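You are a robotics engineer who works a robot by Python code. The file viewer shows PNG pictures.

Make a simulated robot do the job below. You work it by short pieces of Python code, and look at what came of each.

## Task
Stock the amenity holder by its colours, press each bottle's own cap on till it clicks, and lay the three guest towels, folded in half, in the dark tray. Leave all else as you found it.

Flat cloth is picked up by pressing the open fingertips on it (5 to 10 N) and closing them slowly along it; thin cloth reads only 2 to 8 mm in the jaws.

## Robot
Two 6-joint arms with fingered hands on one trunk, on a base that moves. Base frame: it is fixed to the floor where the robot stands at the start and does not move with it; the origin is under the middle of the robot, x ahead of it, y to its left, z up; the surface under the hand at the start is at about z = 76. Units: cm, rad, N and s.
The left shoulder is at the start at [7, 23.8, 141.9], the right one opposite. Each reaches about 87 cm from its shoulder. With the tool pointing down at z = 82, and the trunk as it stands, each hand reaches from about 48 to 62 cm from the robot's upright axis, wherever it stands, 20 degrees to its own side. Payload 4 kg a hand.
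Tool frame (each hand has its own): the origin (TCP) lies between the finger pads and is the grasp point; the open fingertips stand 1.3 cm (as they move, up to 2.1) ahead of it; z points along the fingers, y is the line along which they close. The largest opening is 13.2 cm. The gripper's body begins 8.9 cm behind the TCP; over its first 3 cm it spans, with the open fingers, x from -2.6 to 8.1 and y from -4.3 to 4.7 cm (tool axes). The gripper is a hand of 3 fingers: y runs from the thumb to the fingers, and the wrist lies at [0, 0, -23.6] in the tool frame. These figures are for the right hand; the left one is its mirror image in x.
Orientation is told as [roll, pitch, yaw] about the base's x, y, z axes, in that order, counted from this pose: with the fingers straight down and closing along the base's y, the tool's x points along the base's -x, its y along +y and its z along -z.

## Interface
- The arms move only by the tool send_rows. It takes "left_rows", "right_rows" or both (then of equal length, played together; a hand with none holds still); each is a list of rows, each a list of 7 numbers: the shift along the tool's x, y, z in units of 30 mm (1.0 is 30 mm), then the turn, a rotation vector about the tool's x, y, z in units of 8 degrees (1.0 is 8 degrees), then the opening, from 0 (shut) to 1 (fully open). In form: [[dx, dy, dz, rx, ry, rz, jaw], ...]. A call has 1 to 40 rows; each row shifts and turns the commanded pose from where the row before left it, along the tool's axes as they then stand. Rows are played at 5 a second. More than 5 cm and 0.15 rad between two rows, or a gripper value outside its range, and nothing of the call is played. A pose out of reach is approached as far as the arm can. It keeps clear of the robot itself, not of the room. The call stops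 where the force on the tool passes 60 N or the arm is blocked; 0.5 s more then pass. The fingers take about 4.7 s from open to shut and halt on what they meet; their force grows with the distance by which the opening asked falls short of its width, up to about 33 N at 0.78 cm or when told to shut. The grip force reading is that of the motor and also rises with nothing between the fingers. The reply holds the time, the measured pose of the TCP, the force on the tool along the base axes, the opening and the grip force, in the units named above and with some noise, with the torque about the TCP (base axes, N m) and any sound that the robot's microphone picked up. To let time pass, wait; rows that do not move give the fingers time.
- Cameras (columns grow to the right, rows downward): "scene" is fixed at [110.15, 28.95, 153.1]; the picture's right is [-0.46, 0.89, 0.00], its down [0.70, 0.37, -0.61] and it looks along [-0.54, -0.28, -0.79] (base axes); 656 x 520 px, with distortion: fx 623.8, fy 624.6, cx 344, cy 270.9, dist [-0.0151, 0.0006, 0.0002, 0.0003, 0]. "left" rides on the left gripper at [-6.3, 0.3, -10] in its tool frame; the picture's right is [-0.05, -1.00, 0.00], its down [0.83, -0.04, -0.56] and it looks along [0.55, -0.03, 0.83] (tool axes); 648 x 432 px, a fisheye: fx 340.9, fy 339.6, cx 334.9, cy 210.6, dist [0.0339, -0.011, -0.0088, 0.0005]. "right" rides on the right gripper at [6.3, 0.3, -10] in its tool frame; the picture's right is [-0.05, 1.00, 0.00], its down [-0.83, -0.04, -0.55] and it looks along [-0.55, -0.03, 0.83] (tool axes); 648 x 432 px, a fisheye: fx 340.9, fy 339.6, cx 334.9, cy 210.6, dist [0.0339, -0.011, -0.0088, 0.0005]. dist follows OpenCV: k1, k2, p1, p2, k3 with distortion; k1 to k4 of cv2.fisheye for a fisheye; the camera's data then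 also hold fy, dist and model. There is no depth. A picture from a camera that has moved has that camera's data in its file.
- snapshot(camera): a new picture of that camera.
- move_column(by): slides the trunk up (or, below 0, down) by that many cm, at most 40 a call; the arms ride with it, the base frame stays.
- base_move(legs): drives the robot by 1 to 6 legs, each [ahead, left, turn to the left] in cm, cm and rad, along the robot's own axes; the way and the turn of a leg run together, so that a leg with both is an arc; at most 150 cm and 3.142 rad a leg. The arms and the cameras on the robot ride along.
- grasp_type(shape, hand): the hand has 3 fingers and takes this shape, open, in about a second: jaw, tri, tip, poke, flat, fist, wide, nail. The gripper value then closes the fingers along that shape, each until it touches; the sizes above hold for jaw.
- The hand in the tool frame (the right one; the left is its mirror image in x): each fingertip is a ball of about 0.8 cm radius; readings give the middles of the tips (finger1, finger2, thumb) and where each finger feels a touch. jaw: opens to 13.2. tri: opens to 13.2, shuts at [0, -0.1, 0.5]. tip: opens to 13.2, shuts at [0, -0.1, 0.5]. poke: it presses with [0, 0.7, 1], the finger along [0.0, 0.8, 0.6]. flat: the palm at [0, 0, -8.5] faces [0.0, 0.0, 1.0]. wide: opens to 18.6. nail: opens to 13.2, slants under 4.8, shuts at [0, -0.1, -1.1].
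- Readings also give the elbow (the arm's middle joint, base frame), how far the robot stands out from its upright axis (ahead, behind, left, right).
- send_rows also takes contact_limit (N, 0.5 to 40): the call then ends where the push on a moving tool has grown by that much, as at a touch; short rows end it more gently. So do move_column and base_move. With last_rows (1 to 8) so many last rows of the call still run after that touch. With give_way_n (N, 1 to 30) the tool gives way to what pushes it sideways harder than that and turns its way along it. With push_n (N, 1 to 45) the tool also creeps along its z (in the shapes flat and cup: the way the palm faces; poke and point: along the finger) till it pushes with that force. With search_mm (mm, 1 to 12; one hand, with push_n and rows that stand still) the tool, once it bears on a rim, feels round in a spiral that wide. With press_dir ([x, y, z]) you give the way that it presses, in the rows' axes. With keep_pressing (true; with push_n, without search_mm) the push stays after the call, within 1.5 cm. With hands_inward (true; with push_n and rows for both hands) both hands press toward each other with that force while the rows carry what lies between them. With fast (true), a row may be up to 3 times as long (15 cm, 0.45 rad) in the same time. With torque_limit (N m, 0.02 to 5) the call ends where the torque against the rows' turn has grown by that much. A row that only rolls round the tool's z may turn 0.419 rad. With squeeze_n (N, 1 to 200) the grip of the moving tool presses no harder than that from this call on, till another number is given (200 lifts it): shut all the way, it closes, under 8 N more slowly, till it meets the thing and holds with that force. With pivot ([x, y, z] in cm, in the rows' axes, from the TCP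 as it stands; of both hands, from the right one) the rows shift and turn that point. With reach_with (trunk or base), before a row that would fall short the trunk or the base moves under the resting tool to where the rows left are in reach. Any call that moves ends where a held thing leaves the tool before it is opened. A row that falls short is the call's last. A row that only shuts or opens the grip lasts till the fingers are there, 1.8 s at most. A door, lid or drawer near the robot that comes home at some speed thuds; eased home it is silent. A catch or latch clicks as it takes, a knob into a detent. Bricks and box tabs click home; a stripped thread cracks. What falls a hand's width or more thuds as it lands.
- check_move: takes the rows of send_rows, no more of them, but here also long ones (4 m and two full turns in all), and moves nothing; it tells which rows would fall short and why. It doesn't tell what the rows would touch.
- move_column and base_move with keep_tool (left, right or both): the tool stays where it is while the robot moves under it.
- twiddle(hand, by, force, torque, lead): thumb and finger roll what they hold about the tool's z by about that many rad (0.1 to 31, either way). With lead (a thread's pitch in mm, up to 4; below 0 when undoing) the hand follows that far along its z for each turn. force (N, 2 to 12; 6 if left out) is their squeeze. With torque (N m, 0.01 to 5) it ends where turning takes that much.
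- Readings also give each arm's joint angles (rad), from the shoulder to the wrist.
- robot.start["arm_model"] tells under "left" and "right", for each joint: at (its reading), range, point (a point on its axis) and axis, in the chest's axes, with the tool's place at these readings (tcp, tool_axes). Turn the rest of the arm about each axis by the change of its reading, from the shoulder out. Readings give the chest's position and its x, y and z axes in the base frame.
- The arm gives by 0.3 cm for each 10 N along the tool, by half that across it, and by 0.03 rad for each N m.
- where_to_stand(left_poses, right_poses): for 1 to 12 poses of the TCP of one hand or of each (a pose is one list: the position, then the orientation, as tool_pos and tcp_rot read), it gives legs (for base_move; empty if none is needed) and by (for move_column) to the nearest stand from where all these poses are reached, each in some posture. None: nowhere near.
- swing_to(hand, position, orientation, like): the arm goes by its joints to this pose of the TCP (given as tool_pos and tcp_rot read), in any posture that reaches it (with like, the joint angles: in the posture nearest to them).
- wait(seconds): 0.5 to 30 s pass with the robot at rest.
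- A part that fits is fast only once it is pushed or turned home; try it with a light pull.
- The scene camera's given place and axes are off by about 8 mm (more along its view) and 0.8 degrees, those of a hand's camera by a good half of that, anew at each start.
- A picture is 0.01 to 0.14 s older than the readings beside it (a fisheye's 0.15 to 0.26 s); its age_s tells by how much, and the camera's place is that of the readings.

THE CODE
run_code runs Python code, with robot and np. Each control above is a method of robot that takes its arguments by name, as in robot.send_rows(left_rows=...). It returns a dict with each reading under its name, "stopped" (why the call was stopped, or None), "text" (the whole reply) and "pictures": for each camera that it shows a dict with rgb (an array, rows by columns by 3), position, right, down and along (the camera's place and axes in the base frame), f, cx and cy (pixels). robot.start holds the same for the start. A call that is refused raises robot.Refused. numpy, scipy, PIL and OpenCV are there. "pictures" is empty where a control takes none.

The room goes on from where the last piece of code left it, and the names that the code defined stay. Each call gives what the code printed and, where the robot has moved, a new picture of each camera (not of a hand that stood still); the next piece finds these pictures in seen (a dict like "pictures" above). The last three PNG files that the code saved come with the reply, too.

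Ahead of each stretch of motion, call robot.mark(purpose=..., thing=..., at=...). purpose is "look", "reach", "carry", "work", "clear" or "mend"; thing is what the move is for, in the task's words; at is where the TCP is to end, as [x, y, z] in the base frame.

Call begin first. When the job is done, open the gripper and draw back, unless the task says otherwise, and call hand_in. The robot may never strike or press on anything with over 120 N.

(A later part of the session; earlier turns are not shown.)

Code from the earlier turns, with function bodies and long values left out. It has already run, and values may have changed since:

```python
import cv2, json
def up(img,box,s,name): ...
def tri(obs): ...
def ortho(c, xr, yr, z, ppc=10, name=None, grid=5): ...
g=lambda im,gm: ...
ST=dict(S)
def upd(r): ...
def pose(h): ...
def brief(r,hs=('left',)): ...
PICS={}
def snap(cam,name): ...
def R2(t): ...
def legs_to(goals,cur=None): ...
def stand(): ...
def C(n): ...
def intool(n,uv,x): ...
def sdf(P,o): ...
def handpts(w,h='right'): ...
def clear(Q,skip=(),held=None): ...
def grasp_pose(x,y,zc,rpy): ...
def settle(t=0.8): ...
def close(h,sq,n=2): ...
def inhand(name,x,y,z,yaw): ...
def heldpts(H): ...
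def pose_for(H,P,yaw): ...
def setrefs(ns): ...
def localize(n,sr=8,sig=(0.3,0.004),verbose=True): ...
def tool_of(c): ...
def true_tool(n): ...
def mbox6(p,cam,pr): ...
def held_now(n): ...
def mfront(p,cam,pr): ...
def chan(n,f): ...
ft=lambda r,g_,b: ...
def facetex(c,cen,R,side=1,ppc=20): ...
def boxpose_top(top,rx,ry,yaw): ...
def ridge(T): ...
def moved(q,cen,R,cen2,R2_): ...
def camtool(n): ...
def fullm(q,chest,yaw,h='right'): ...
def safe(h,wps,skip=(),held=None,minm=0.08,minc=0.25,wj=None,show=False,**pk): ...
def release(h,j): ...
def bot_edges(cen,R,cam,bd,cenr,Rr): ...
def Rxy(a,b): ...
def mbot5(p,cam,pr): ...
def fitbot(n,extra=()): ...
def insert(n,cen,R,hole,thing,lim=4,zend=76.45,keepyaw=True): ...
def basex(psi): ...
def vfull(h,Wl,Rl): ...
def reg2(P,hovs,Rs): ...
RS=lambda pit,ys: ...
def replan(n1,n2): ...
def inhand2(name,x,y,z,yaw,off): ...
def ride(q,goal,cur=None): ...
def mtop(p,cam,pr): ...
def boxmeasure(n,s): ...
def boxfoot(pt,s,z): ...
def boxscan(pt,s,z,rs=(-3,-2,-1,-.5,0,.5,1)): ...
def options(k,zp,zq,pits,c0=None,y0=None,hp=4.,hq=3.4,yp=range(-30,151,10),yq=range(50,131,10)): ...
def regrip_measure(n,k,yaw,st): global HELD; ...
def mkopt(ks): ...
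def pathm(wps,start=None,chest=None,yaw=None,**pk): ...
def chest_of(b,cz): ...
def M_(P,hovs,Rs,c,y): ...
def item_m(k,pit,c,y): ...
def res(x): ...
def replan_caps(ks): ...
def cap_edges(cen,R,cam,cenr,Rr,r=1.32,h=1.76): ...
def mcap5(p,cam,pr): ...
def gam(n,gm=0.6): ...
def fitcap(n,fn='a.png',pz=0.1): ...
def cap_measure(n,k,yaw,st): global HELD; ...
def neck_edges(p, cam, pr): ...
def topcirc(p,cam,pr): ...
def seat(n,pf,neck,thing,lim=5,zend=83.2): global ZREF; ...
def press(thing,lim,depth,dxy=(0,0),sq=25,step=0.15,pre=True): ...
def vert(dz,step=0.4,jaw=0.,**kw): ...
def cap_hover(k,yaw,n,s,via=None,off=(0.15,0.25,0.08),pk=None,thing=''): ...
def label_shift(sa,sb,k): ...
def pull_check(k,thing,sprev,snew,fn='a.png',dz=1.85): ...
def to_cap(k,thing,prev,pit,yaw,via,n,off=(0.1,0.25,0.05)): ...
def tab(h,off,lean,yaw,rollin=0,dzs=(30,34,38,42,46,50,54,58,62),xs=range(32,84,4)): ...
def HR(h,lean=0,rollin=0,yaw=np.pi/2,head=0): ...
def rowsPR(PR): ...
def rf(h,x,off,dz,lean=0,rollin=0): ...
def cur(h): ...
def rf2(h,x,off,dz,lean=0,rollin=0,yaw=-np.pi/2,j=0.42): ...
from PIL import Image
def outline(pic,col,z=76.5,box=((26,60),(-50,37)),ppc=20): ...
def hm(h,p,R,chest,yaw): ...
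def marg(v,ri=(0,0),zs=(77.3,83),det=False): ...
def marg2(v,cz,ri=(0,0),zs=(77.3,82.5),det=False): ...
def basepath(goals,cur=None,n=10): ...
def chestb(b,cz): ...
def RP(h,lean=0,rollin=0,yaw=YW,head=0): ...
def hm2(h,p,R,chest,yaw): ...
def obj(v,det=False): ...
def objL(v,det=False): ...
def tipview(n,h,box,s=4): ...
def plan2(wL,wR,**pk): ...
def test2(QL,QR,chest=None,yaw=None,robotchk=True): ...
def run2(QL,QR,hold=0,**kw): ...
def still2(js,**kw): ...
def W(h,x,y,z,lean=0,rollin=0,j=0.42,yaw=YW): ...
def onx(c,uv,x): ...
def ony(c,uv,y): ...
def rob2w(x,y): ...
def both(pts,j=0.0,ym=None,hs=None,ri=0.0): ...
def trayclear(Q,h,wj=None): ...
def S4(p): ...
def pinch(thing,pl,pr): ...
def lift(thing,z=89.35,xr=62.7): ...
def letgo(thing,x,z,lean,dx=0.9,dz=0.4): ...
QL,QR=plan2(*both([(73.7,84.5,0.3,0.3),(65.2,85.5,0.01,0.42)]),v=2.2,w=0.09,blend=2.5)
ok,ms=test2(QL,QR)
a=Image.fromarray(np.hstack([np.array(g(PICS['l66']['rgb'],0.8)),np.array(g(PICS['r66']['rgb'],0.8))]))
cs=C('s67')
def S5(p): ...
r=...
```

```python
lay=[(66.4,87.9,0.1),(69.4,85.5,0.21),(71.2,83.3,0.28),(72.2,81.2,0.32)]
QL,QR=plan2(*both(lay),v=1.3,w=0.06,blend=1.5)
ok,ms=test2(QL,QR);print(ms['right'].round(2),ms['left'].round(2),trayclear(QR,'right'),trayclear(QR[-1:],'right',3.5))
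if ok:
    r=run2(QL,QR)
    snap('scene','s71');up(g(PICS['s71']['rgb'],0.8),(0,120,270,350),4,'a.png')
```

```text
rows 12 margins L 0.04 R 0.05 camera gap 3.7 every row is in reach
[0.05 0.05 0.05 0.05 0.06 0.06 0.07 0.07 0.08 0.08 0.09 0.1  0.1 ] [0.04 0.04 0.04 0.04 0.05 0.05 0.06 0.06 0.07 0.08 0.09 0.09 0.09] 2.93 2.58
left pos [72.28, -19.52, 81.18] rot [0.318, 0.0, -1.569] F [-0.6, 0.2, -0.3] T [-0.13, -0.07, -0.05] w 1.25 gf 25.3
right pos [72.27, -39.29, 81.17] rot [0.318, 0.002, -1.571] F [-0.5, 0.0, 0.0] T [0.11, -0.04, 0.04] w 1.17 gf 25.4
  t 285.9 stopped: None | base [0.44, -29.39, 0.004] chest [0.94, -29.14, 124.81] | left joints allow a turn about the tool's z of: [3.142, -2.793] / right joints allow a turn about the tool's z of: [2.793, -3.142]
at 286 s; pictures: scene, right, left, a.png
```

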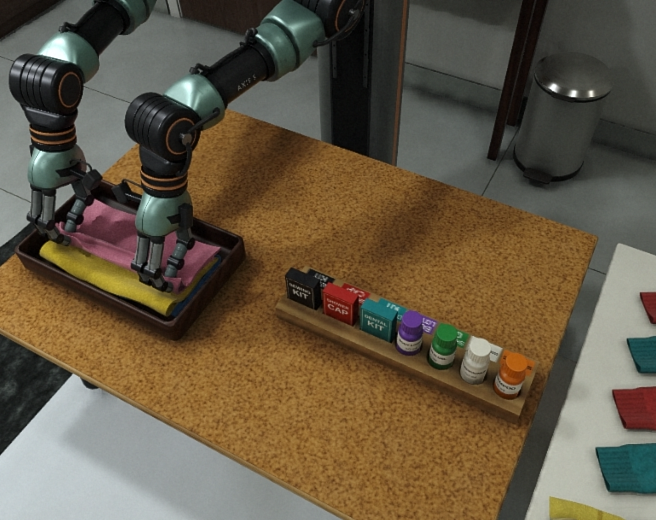

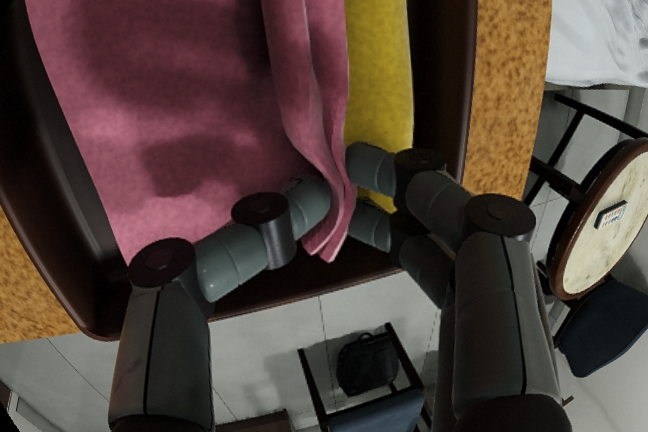

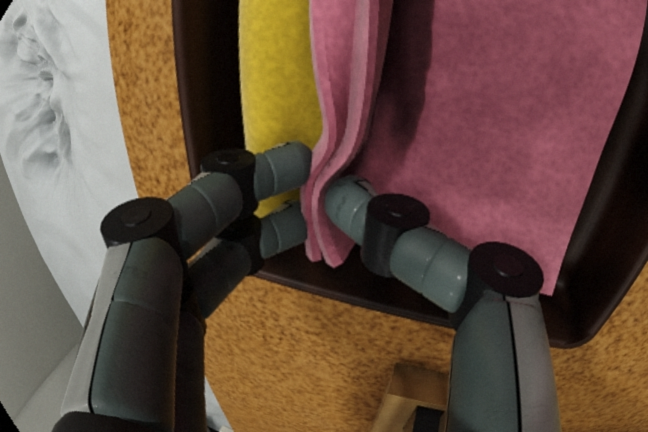

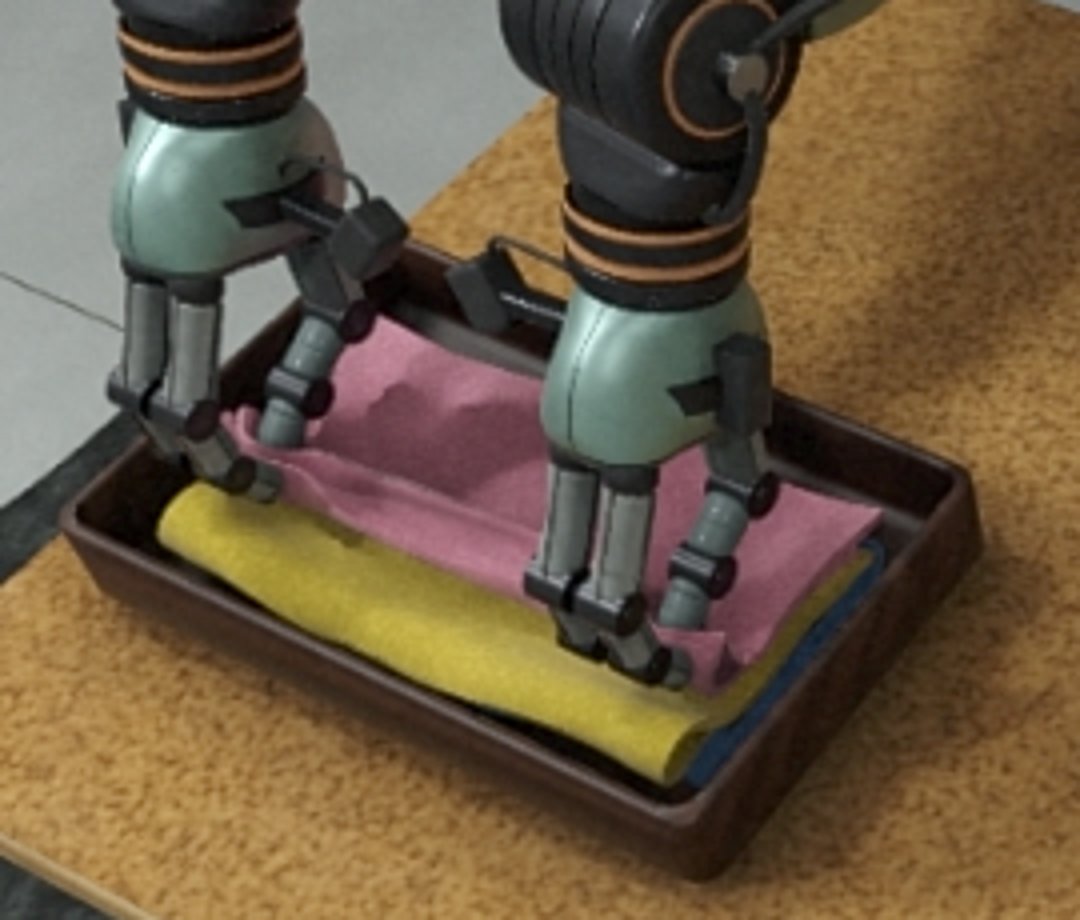

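```python
r=letgo("pink towel",72.2,81.2,0.32,dx=1.1,dz=0.5)
snap('scene','s72');up(g(PICS['s72']['rgb'],0.8),(0,120,270,350),4,'a.png')
```

```text
left pos [73.44, -19.48, 81.62] rot [0.318, 0.0, -1.567] F [-0.7, 0.7, -0.1] T [-0.13, -0.04, -0.03] w 3.94 gf 0.0
right pos [73.41, -39.3, 81.62] rot [0.318, 0.0, -1.572] F [-0.3, -0.8, 0.3] T [0.13, 0.01, 0.05] w 4.0 gf 0.1
  t 288.0 stopped: None | base [0.44, -29.39, 0.004] chest [0.94, -29.14, 124.81] | left joints allow a turn about the tool's z of: [3.142, -2.793] / right joints allow a turn about the tool's z of: [2.793, -3.142]
at 288 s; pictures: scene, right, left, a.png
```

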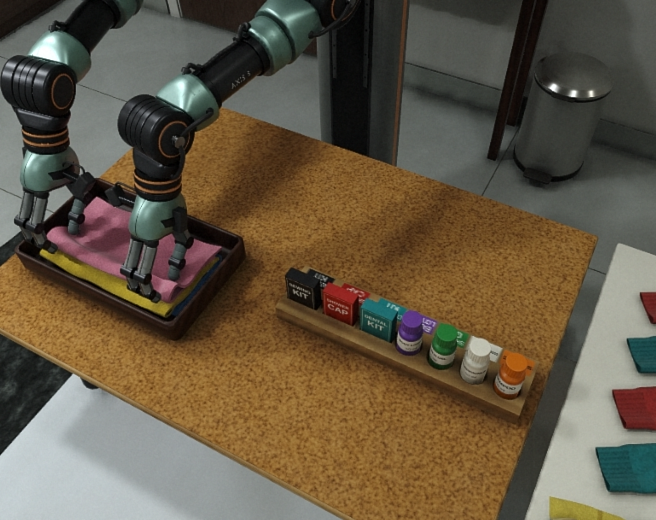

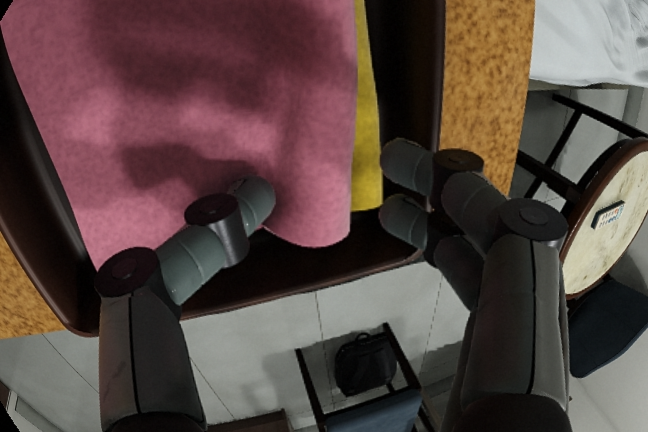

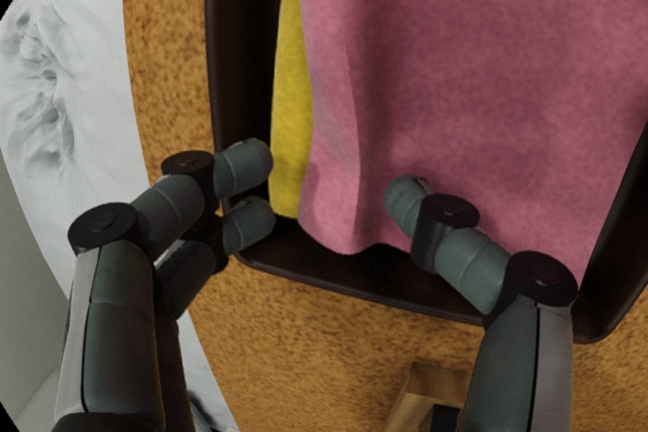

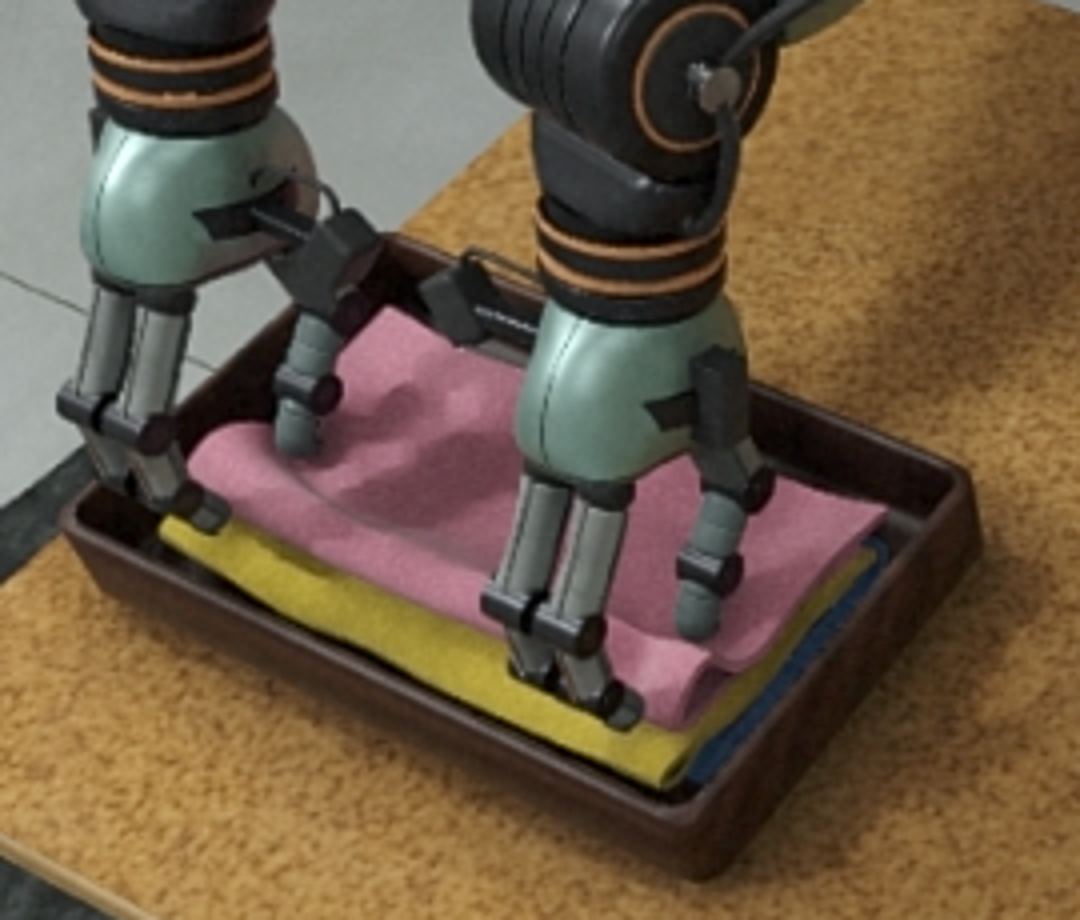

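```python
QL,QR=plan2(*both([(73.5,86.0,0.31,0.36),(64.0,89.5,0.02,0.75)]),v=2.0,w=0.09,blend=2.0)
ok,ms=test2(QL,QR);print(trayclear(QR,'right'))
if ok:
    r=run2(QL,QR)
    snap('scene','s73');snap('left','l73');snap('right','r73');up(g(PICS['s73']['rgb'],0.8),(0,120,270,350),4,'a.png')
    up(g(PICS['s73']['rgb'],0.6),(150,230,240,325),9,'b.png')
```

```text
rows 13 margins L -0.01 R 0.02 camera gap 3.6 every row is in reach
1.59
left pos [63.87, -19.48, 89.45] rot [0.023, 0.003, -1.576] F [-0.5, 0.7, -1.0] T [-0.13, -0.08, 0.01] w 9.79 gf 0.0
right pos [63.9, -39.33, 89.57] rot [0.021, 0.002, -1.569] F [-0.2, -0.5, 0.0] T [0.09, -0.03, -0.01] w 9.66 gf 0.1
  t 291.6 stopped: None | base [0.44, -29.39, 0.004] chest [0.96, -29.15, 124.81] | left joints allow a turn about the tool's z of: [3.142, -2.793] / right joints allow a turn about the tool's z of: [2.793, -3.142]
at 292 s; pictures: scene, right, left, a.png, b.png
```

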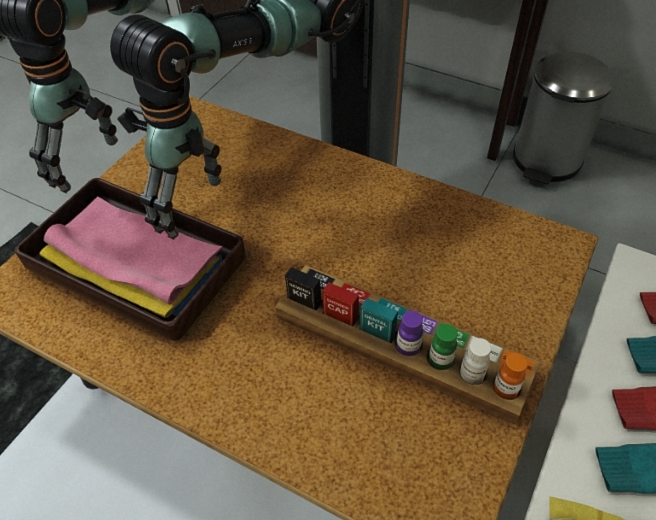

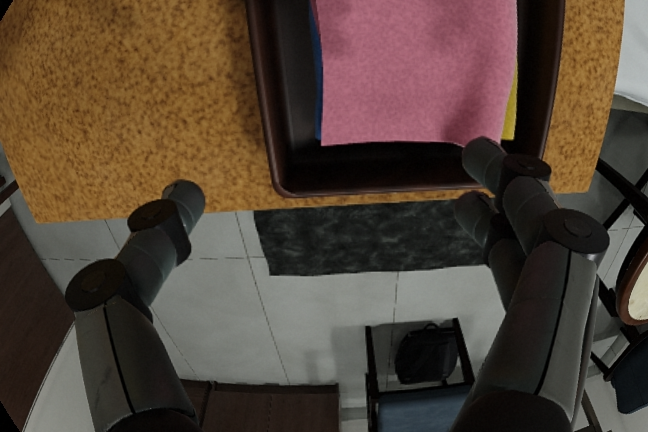

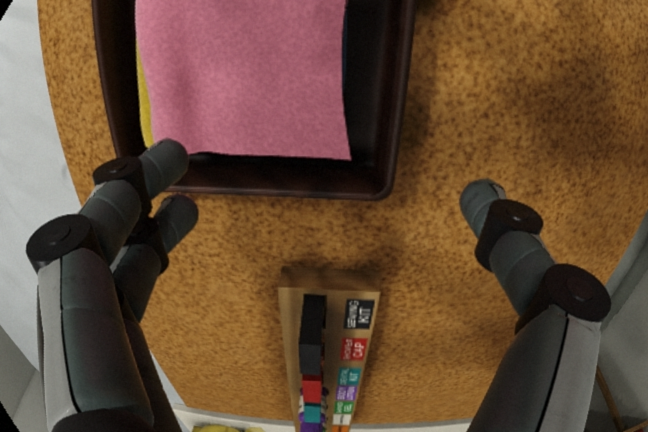

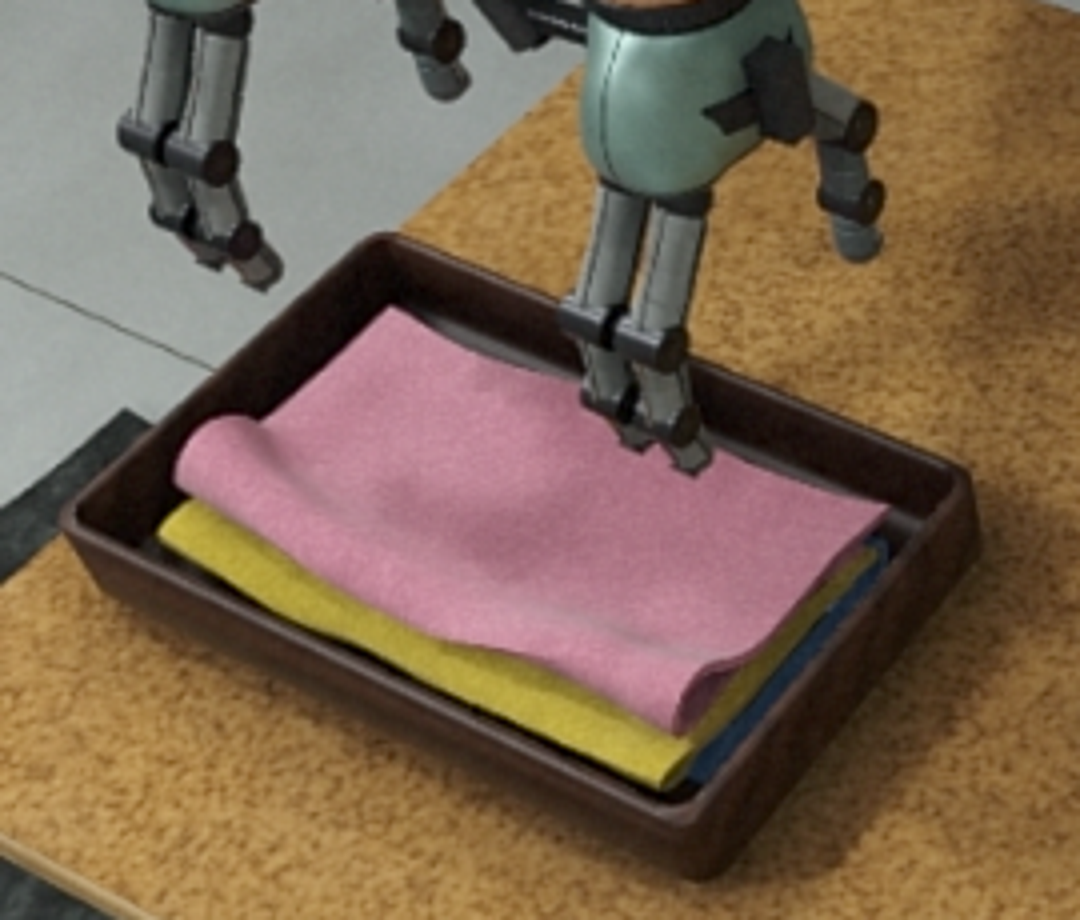

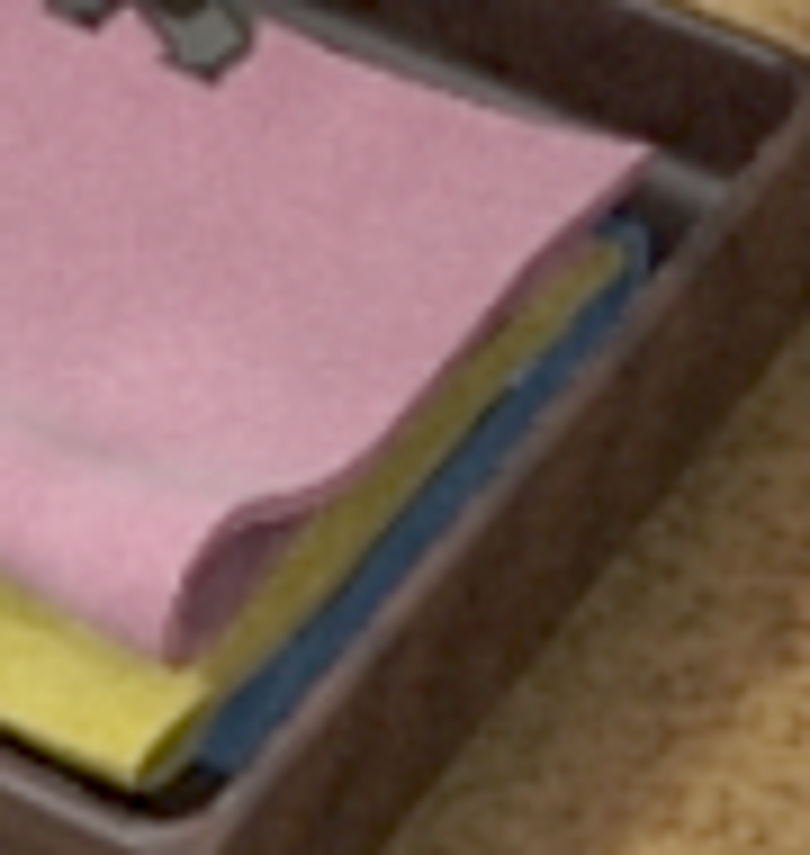

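```python
robot.mark(purpose="clear",thing="dark tray",at=[44,-29.4,89.5])
r=upd(robot.base_move(legs=[[-20,0,0]]));brief(r,('left','right'))
snap('scene','s74');snap('left','l74');snap('right','r74')
up(g(PICS['s74']['rgb'],0.8),(265,255,545,425),4,'a.png')
A=ortho(C('s74'),(56,82),(-48,-10),79.8,ppc=14,grid=5);B0=ortho(C('s0'),(56,82),(-48,-10),80.6,ppc=14,grid=5);B1=ortho(C('s74'),(56,82),(-48,-10),80.6,ppc=14,grid=5)
Image.fromarray(np.vstack([np.hstack([A,B1]),np.hstack([np.zeros_like(A),B0])])).save('b.png')
Image.fromarray(np.hstack([PICS['s0']['rgb'],PICS['s74']['rgb']])).save('c.png')
```

```text
left pos [43.79, -19.43, 89.5] rot [0.024, 0.003, -1.576] F [-0.7, 0.8, -0.4] T [-0.13, -0.12, 0.01] w 9.79 gf 0.1
right pos [43.81, -39.35, 89.47] rot [0.021, 0.002, -1.569] F [0.0, -0.8, -0.6] T [0.13, 0.01, 0.0] w 9.66 gf 0.1
  t 293.8 stopped: None | base [-19.91, -29.24, -0.003] chest [-19.13, -29.13, 124.81] |
at 294 s; pictures: scene, right, left, a.png, b.png, c.png
```

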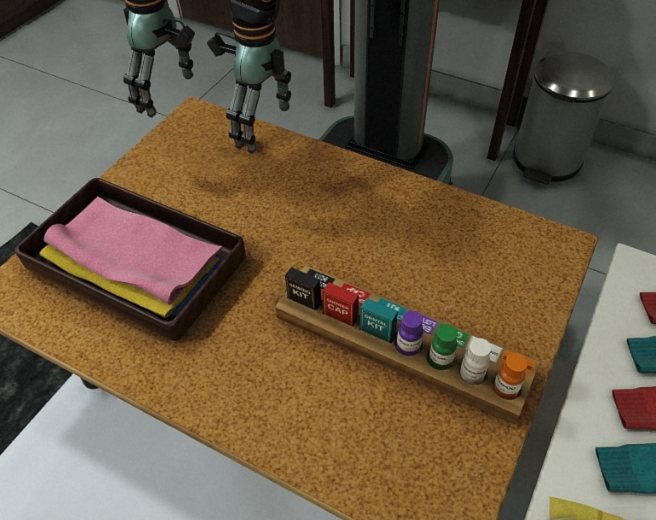

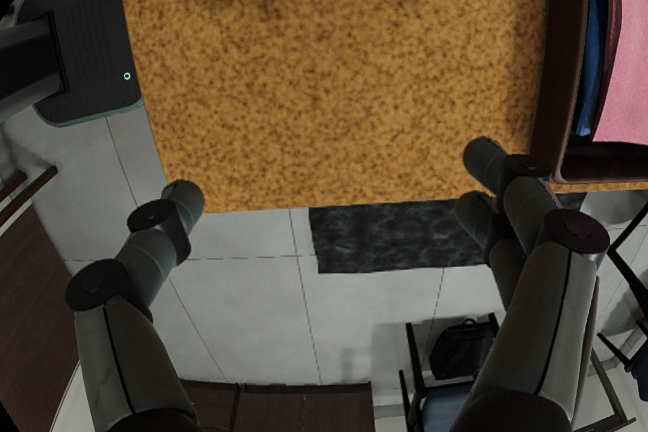

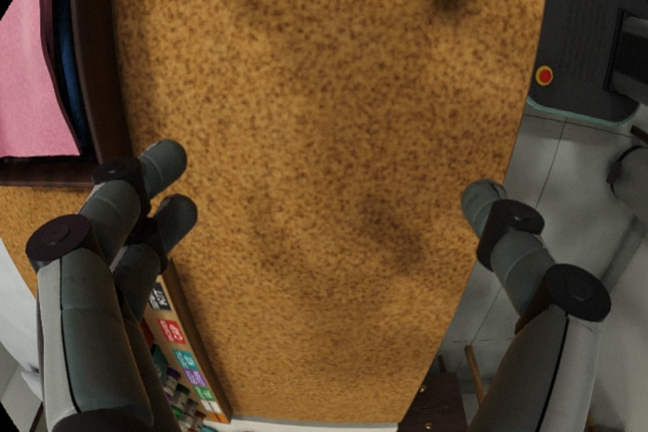

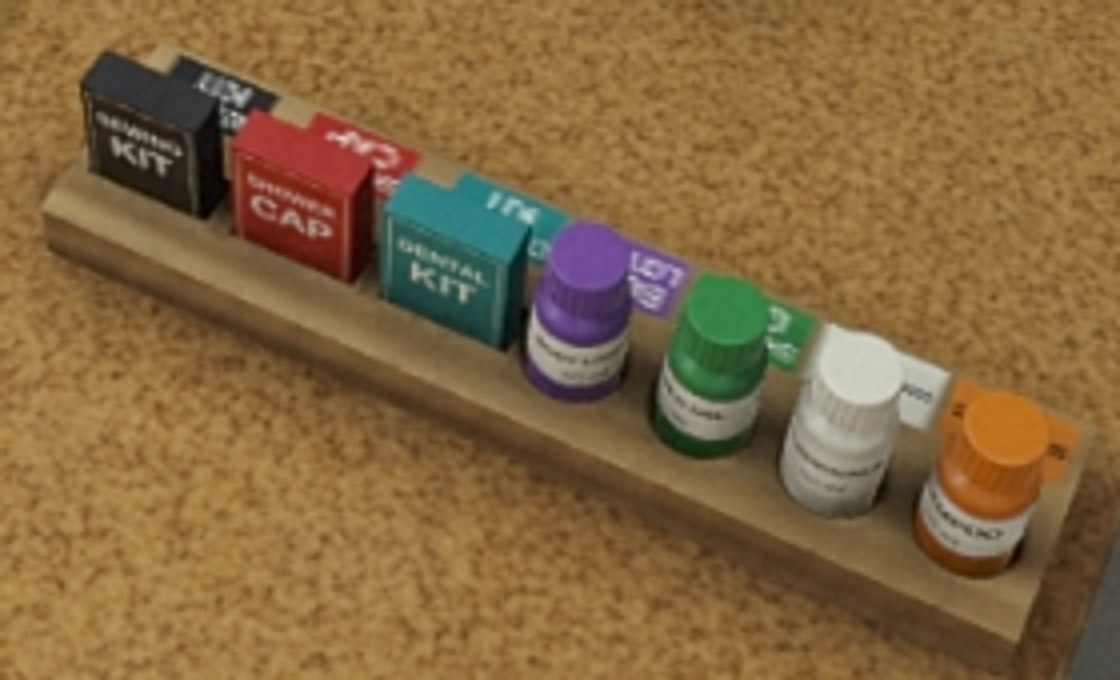

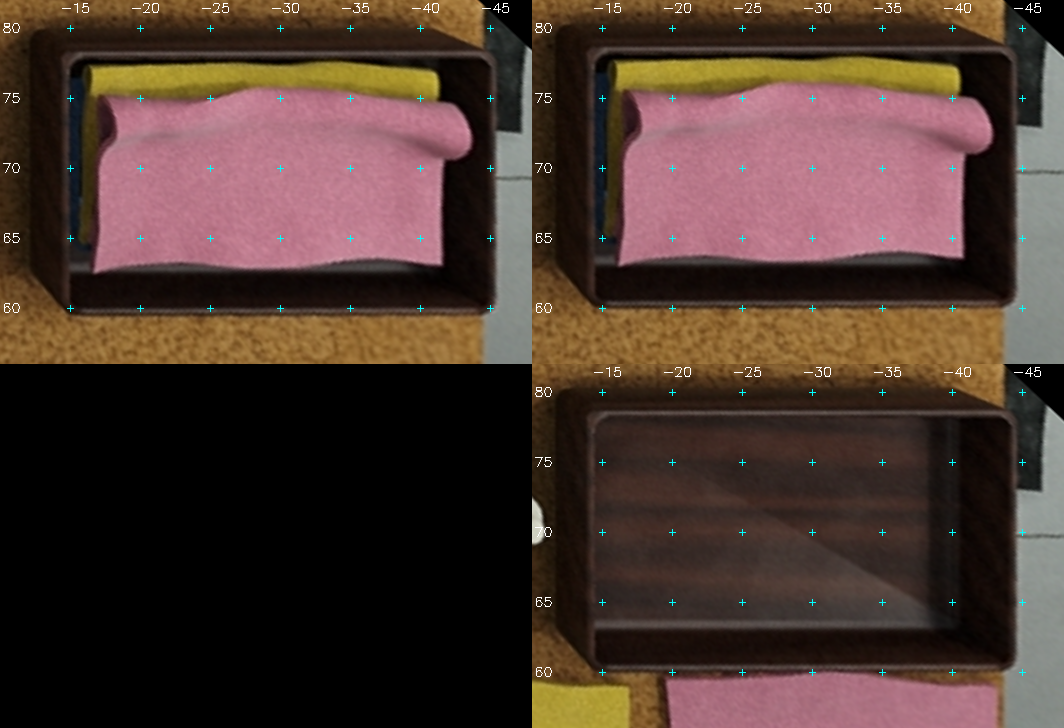

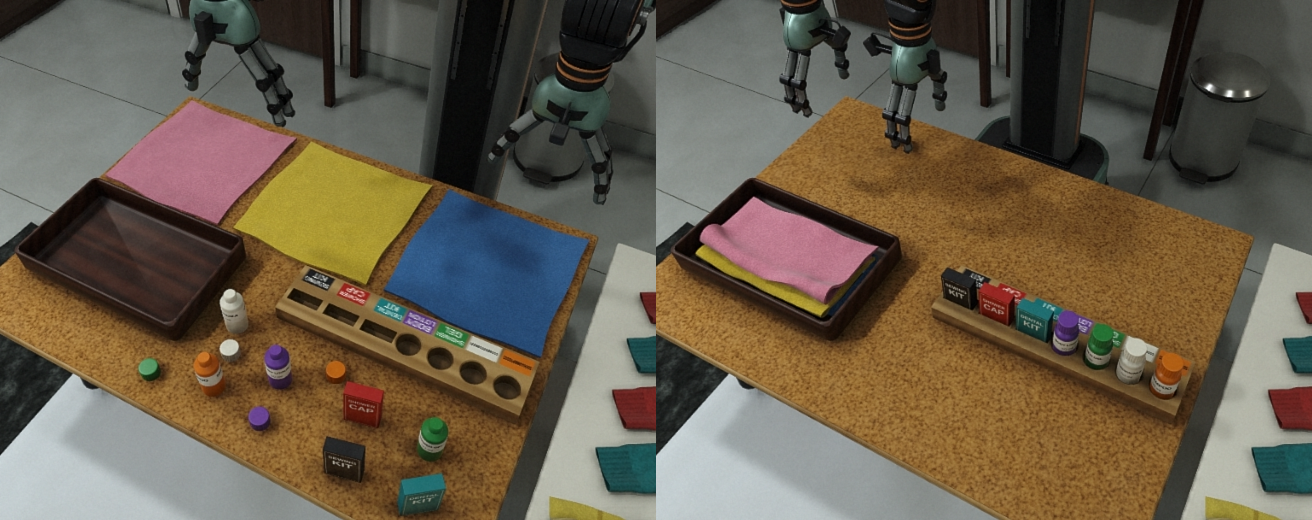

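```python
a=cv2.resize(np.array(g(PICS['l74']['rgb'],0.55))[0:200,0:130],None,fx=4,fy=4,interpolation=cv2.INTER_CUBIC)
b_=cv2.resize(np.array(g(PICS['r74']['rgb'],0.55))[0:200,518:648],None,fx=4,fy=4,interpolation=cv2.INTER_CUBIC)
Image.fromarray(np.hstack([a,b_])).save('a.png')
c=C('s74')
for nm,p in (('purple',(590,255)),('green',(728,310)),('white',(862,368)),('orange',(1007,428))):
    print(nm,onx(c,(265+p[0]/4-.4,255+p[1]/4-.4),64.83).round(2))
snap('scene','s75');d=np.abs(cv2.GaussianBlur(PICS['s75']['rgb'],(0,0),1.5).astype(int)-cv2.GaussianBlur(PICS['s73']['rgb'],(0,0),1.5).astype(int))[245:330,30:160];print('change in tray',d.max(),d.mean().round(2))
```

```text
purple [64.83 16.19 85.27]
green [64.83 21.03 85.43]
white [64.83 25.6  85.33]
orange [64.83 30.37 85.38]
change in tray 47 3.85
at 294 s; pictures: a.png
```

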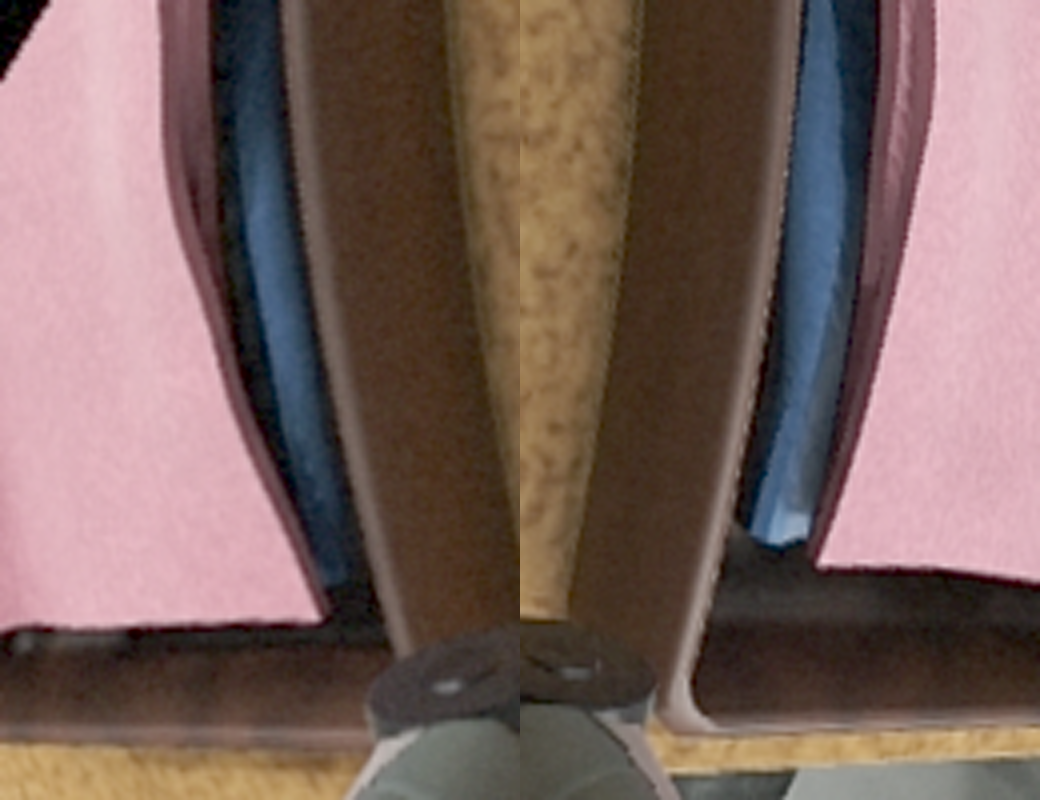

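```python
r=upd(robot.wait(seconds=3))
snap('scene','s76')
ims=[cv2.resize(np.array(g(PICS[n]['rgb'],0.8))[175:345,10:250],None,fx=2.5,fy=2.5,interpolation=cv2.INTER_CUBIC) for n in ('s73','s74','s75','s76')]
Image.fromarray(np.vstack([np.hstack(ims[:2]),np.hstack(ims[2:])])).save('a.png')
d=np.abs(cv2.GaussianBlur(PICS['s76']['rgb'],(0,0),1.5).astype(int)-cv2.GaussianBlur(PICS['s74']['rgb'],(0,0),1.5).astype(int))[195:330,30:230];print('change in tray',d.max(),d.mean().round(2))
```

```text
change in tray 3 0.56
at 297 s; pictures: scene, a.png
```

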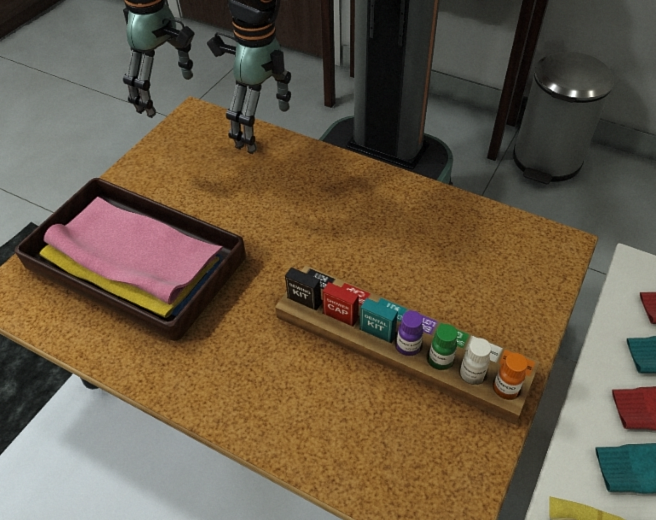

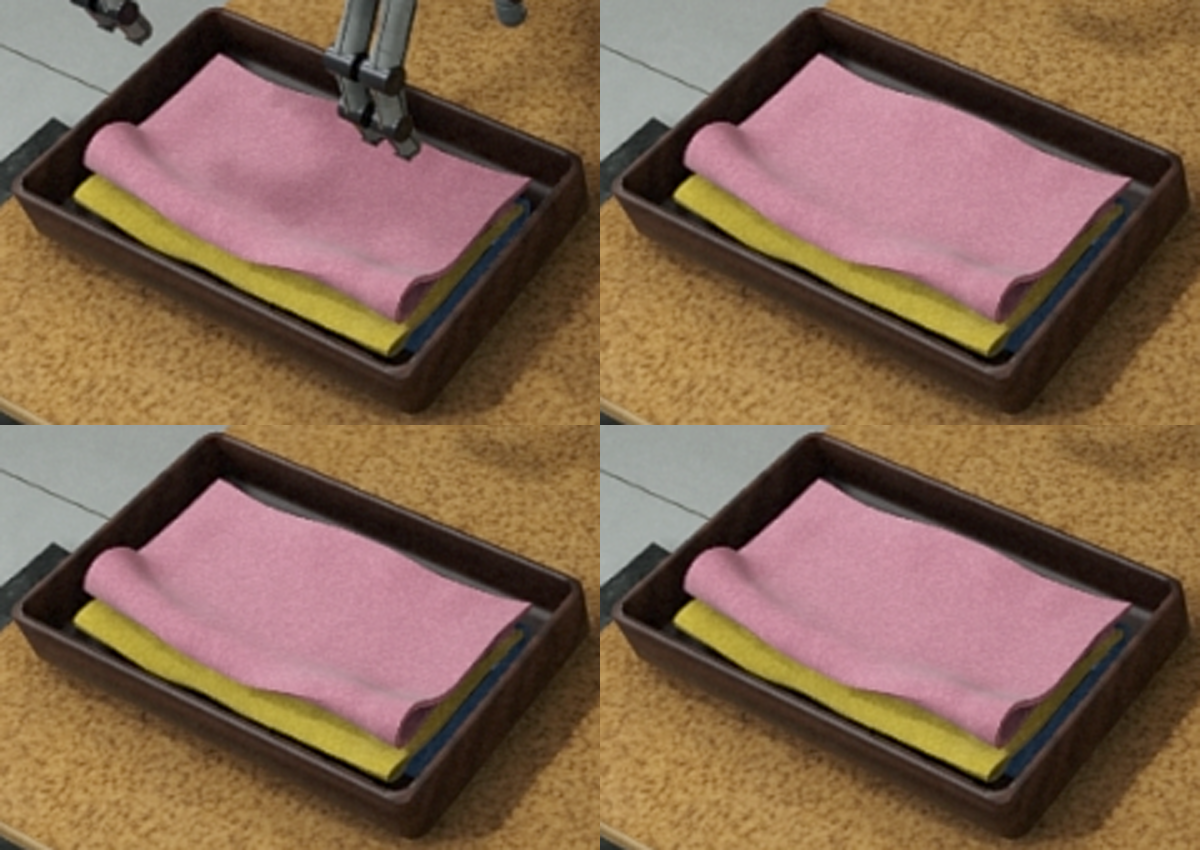

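Request:
hand_in()

```text
Handed in.
```

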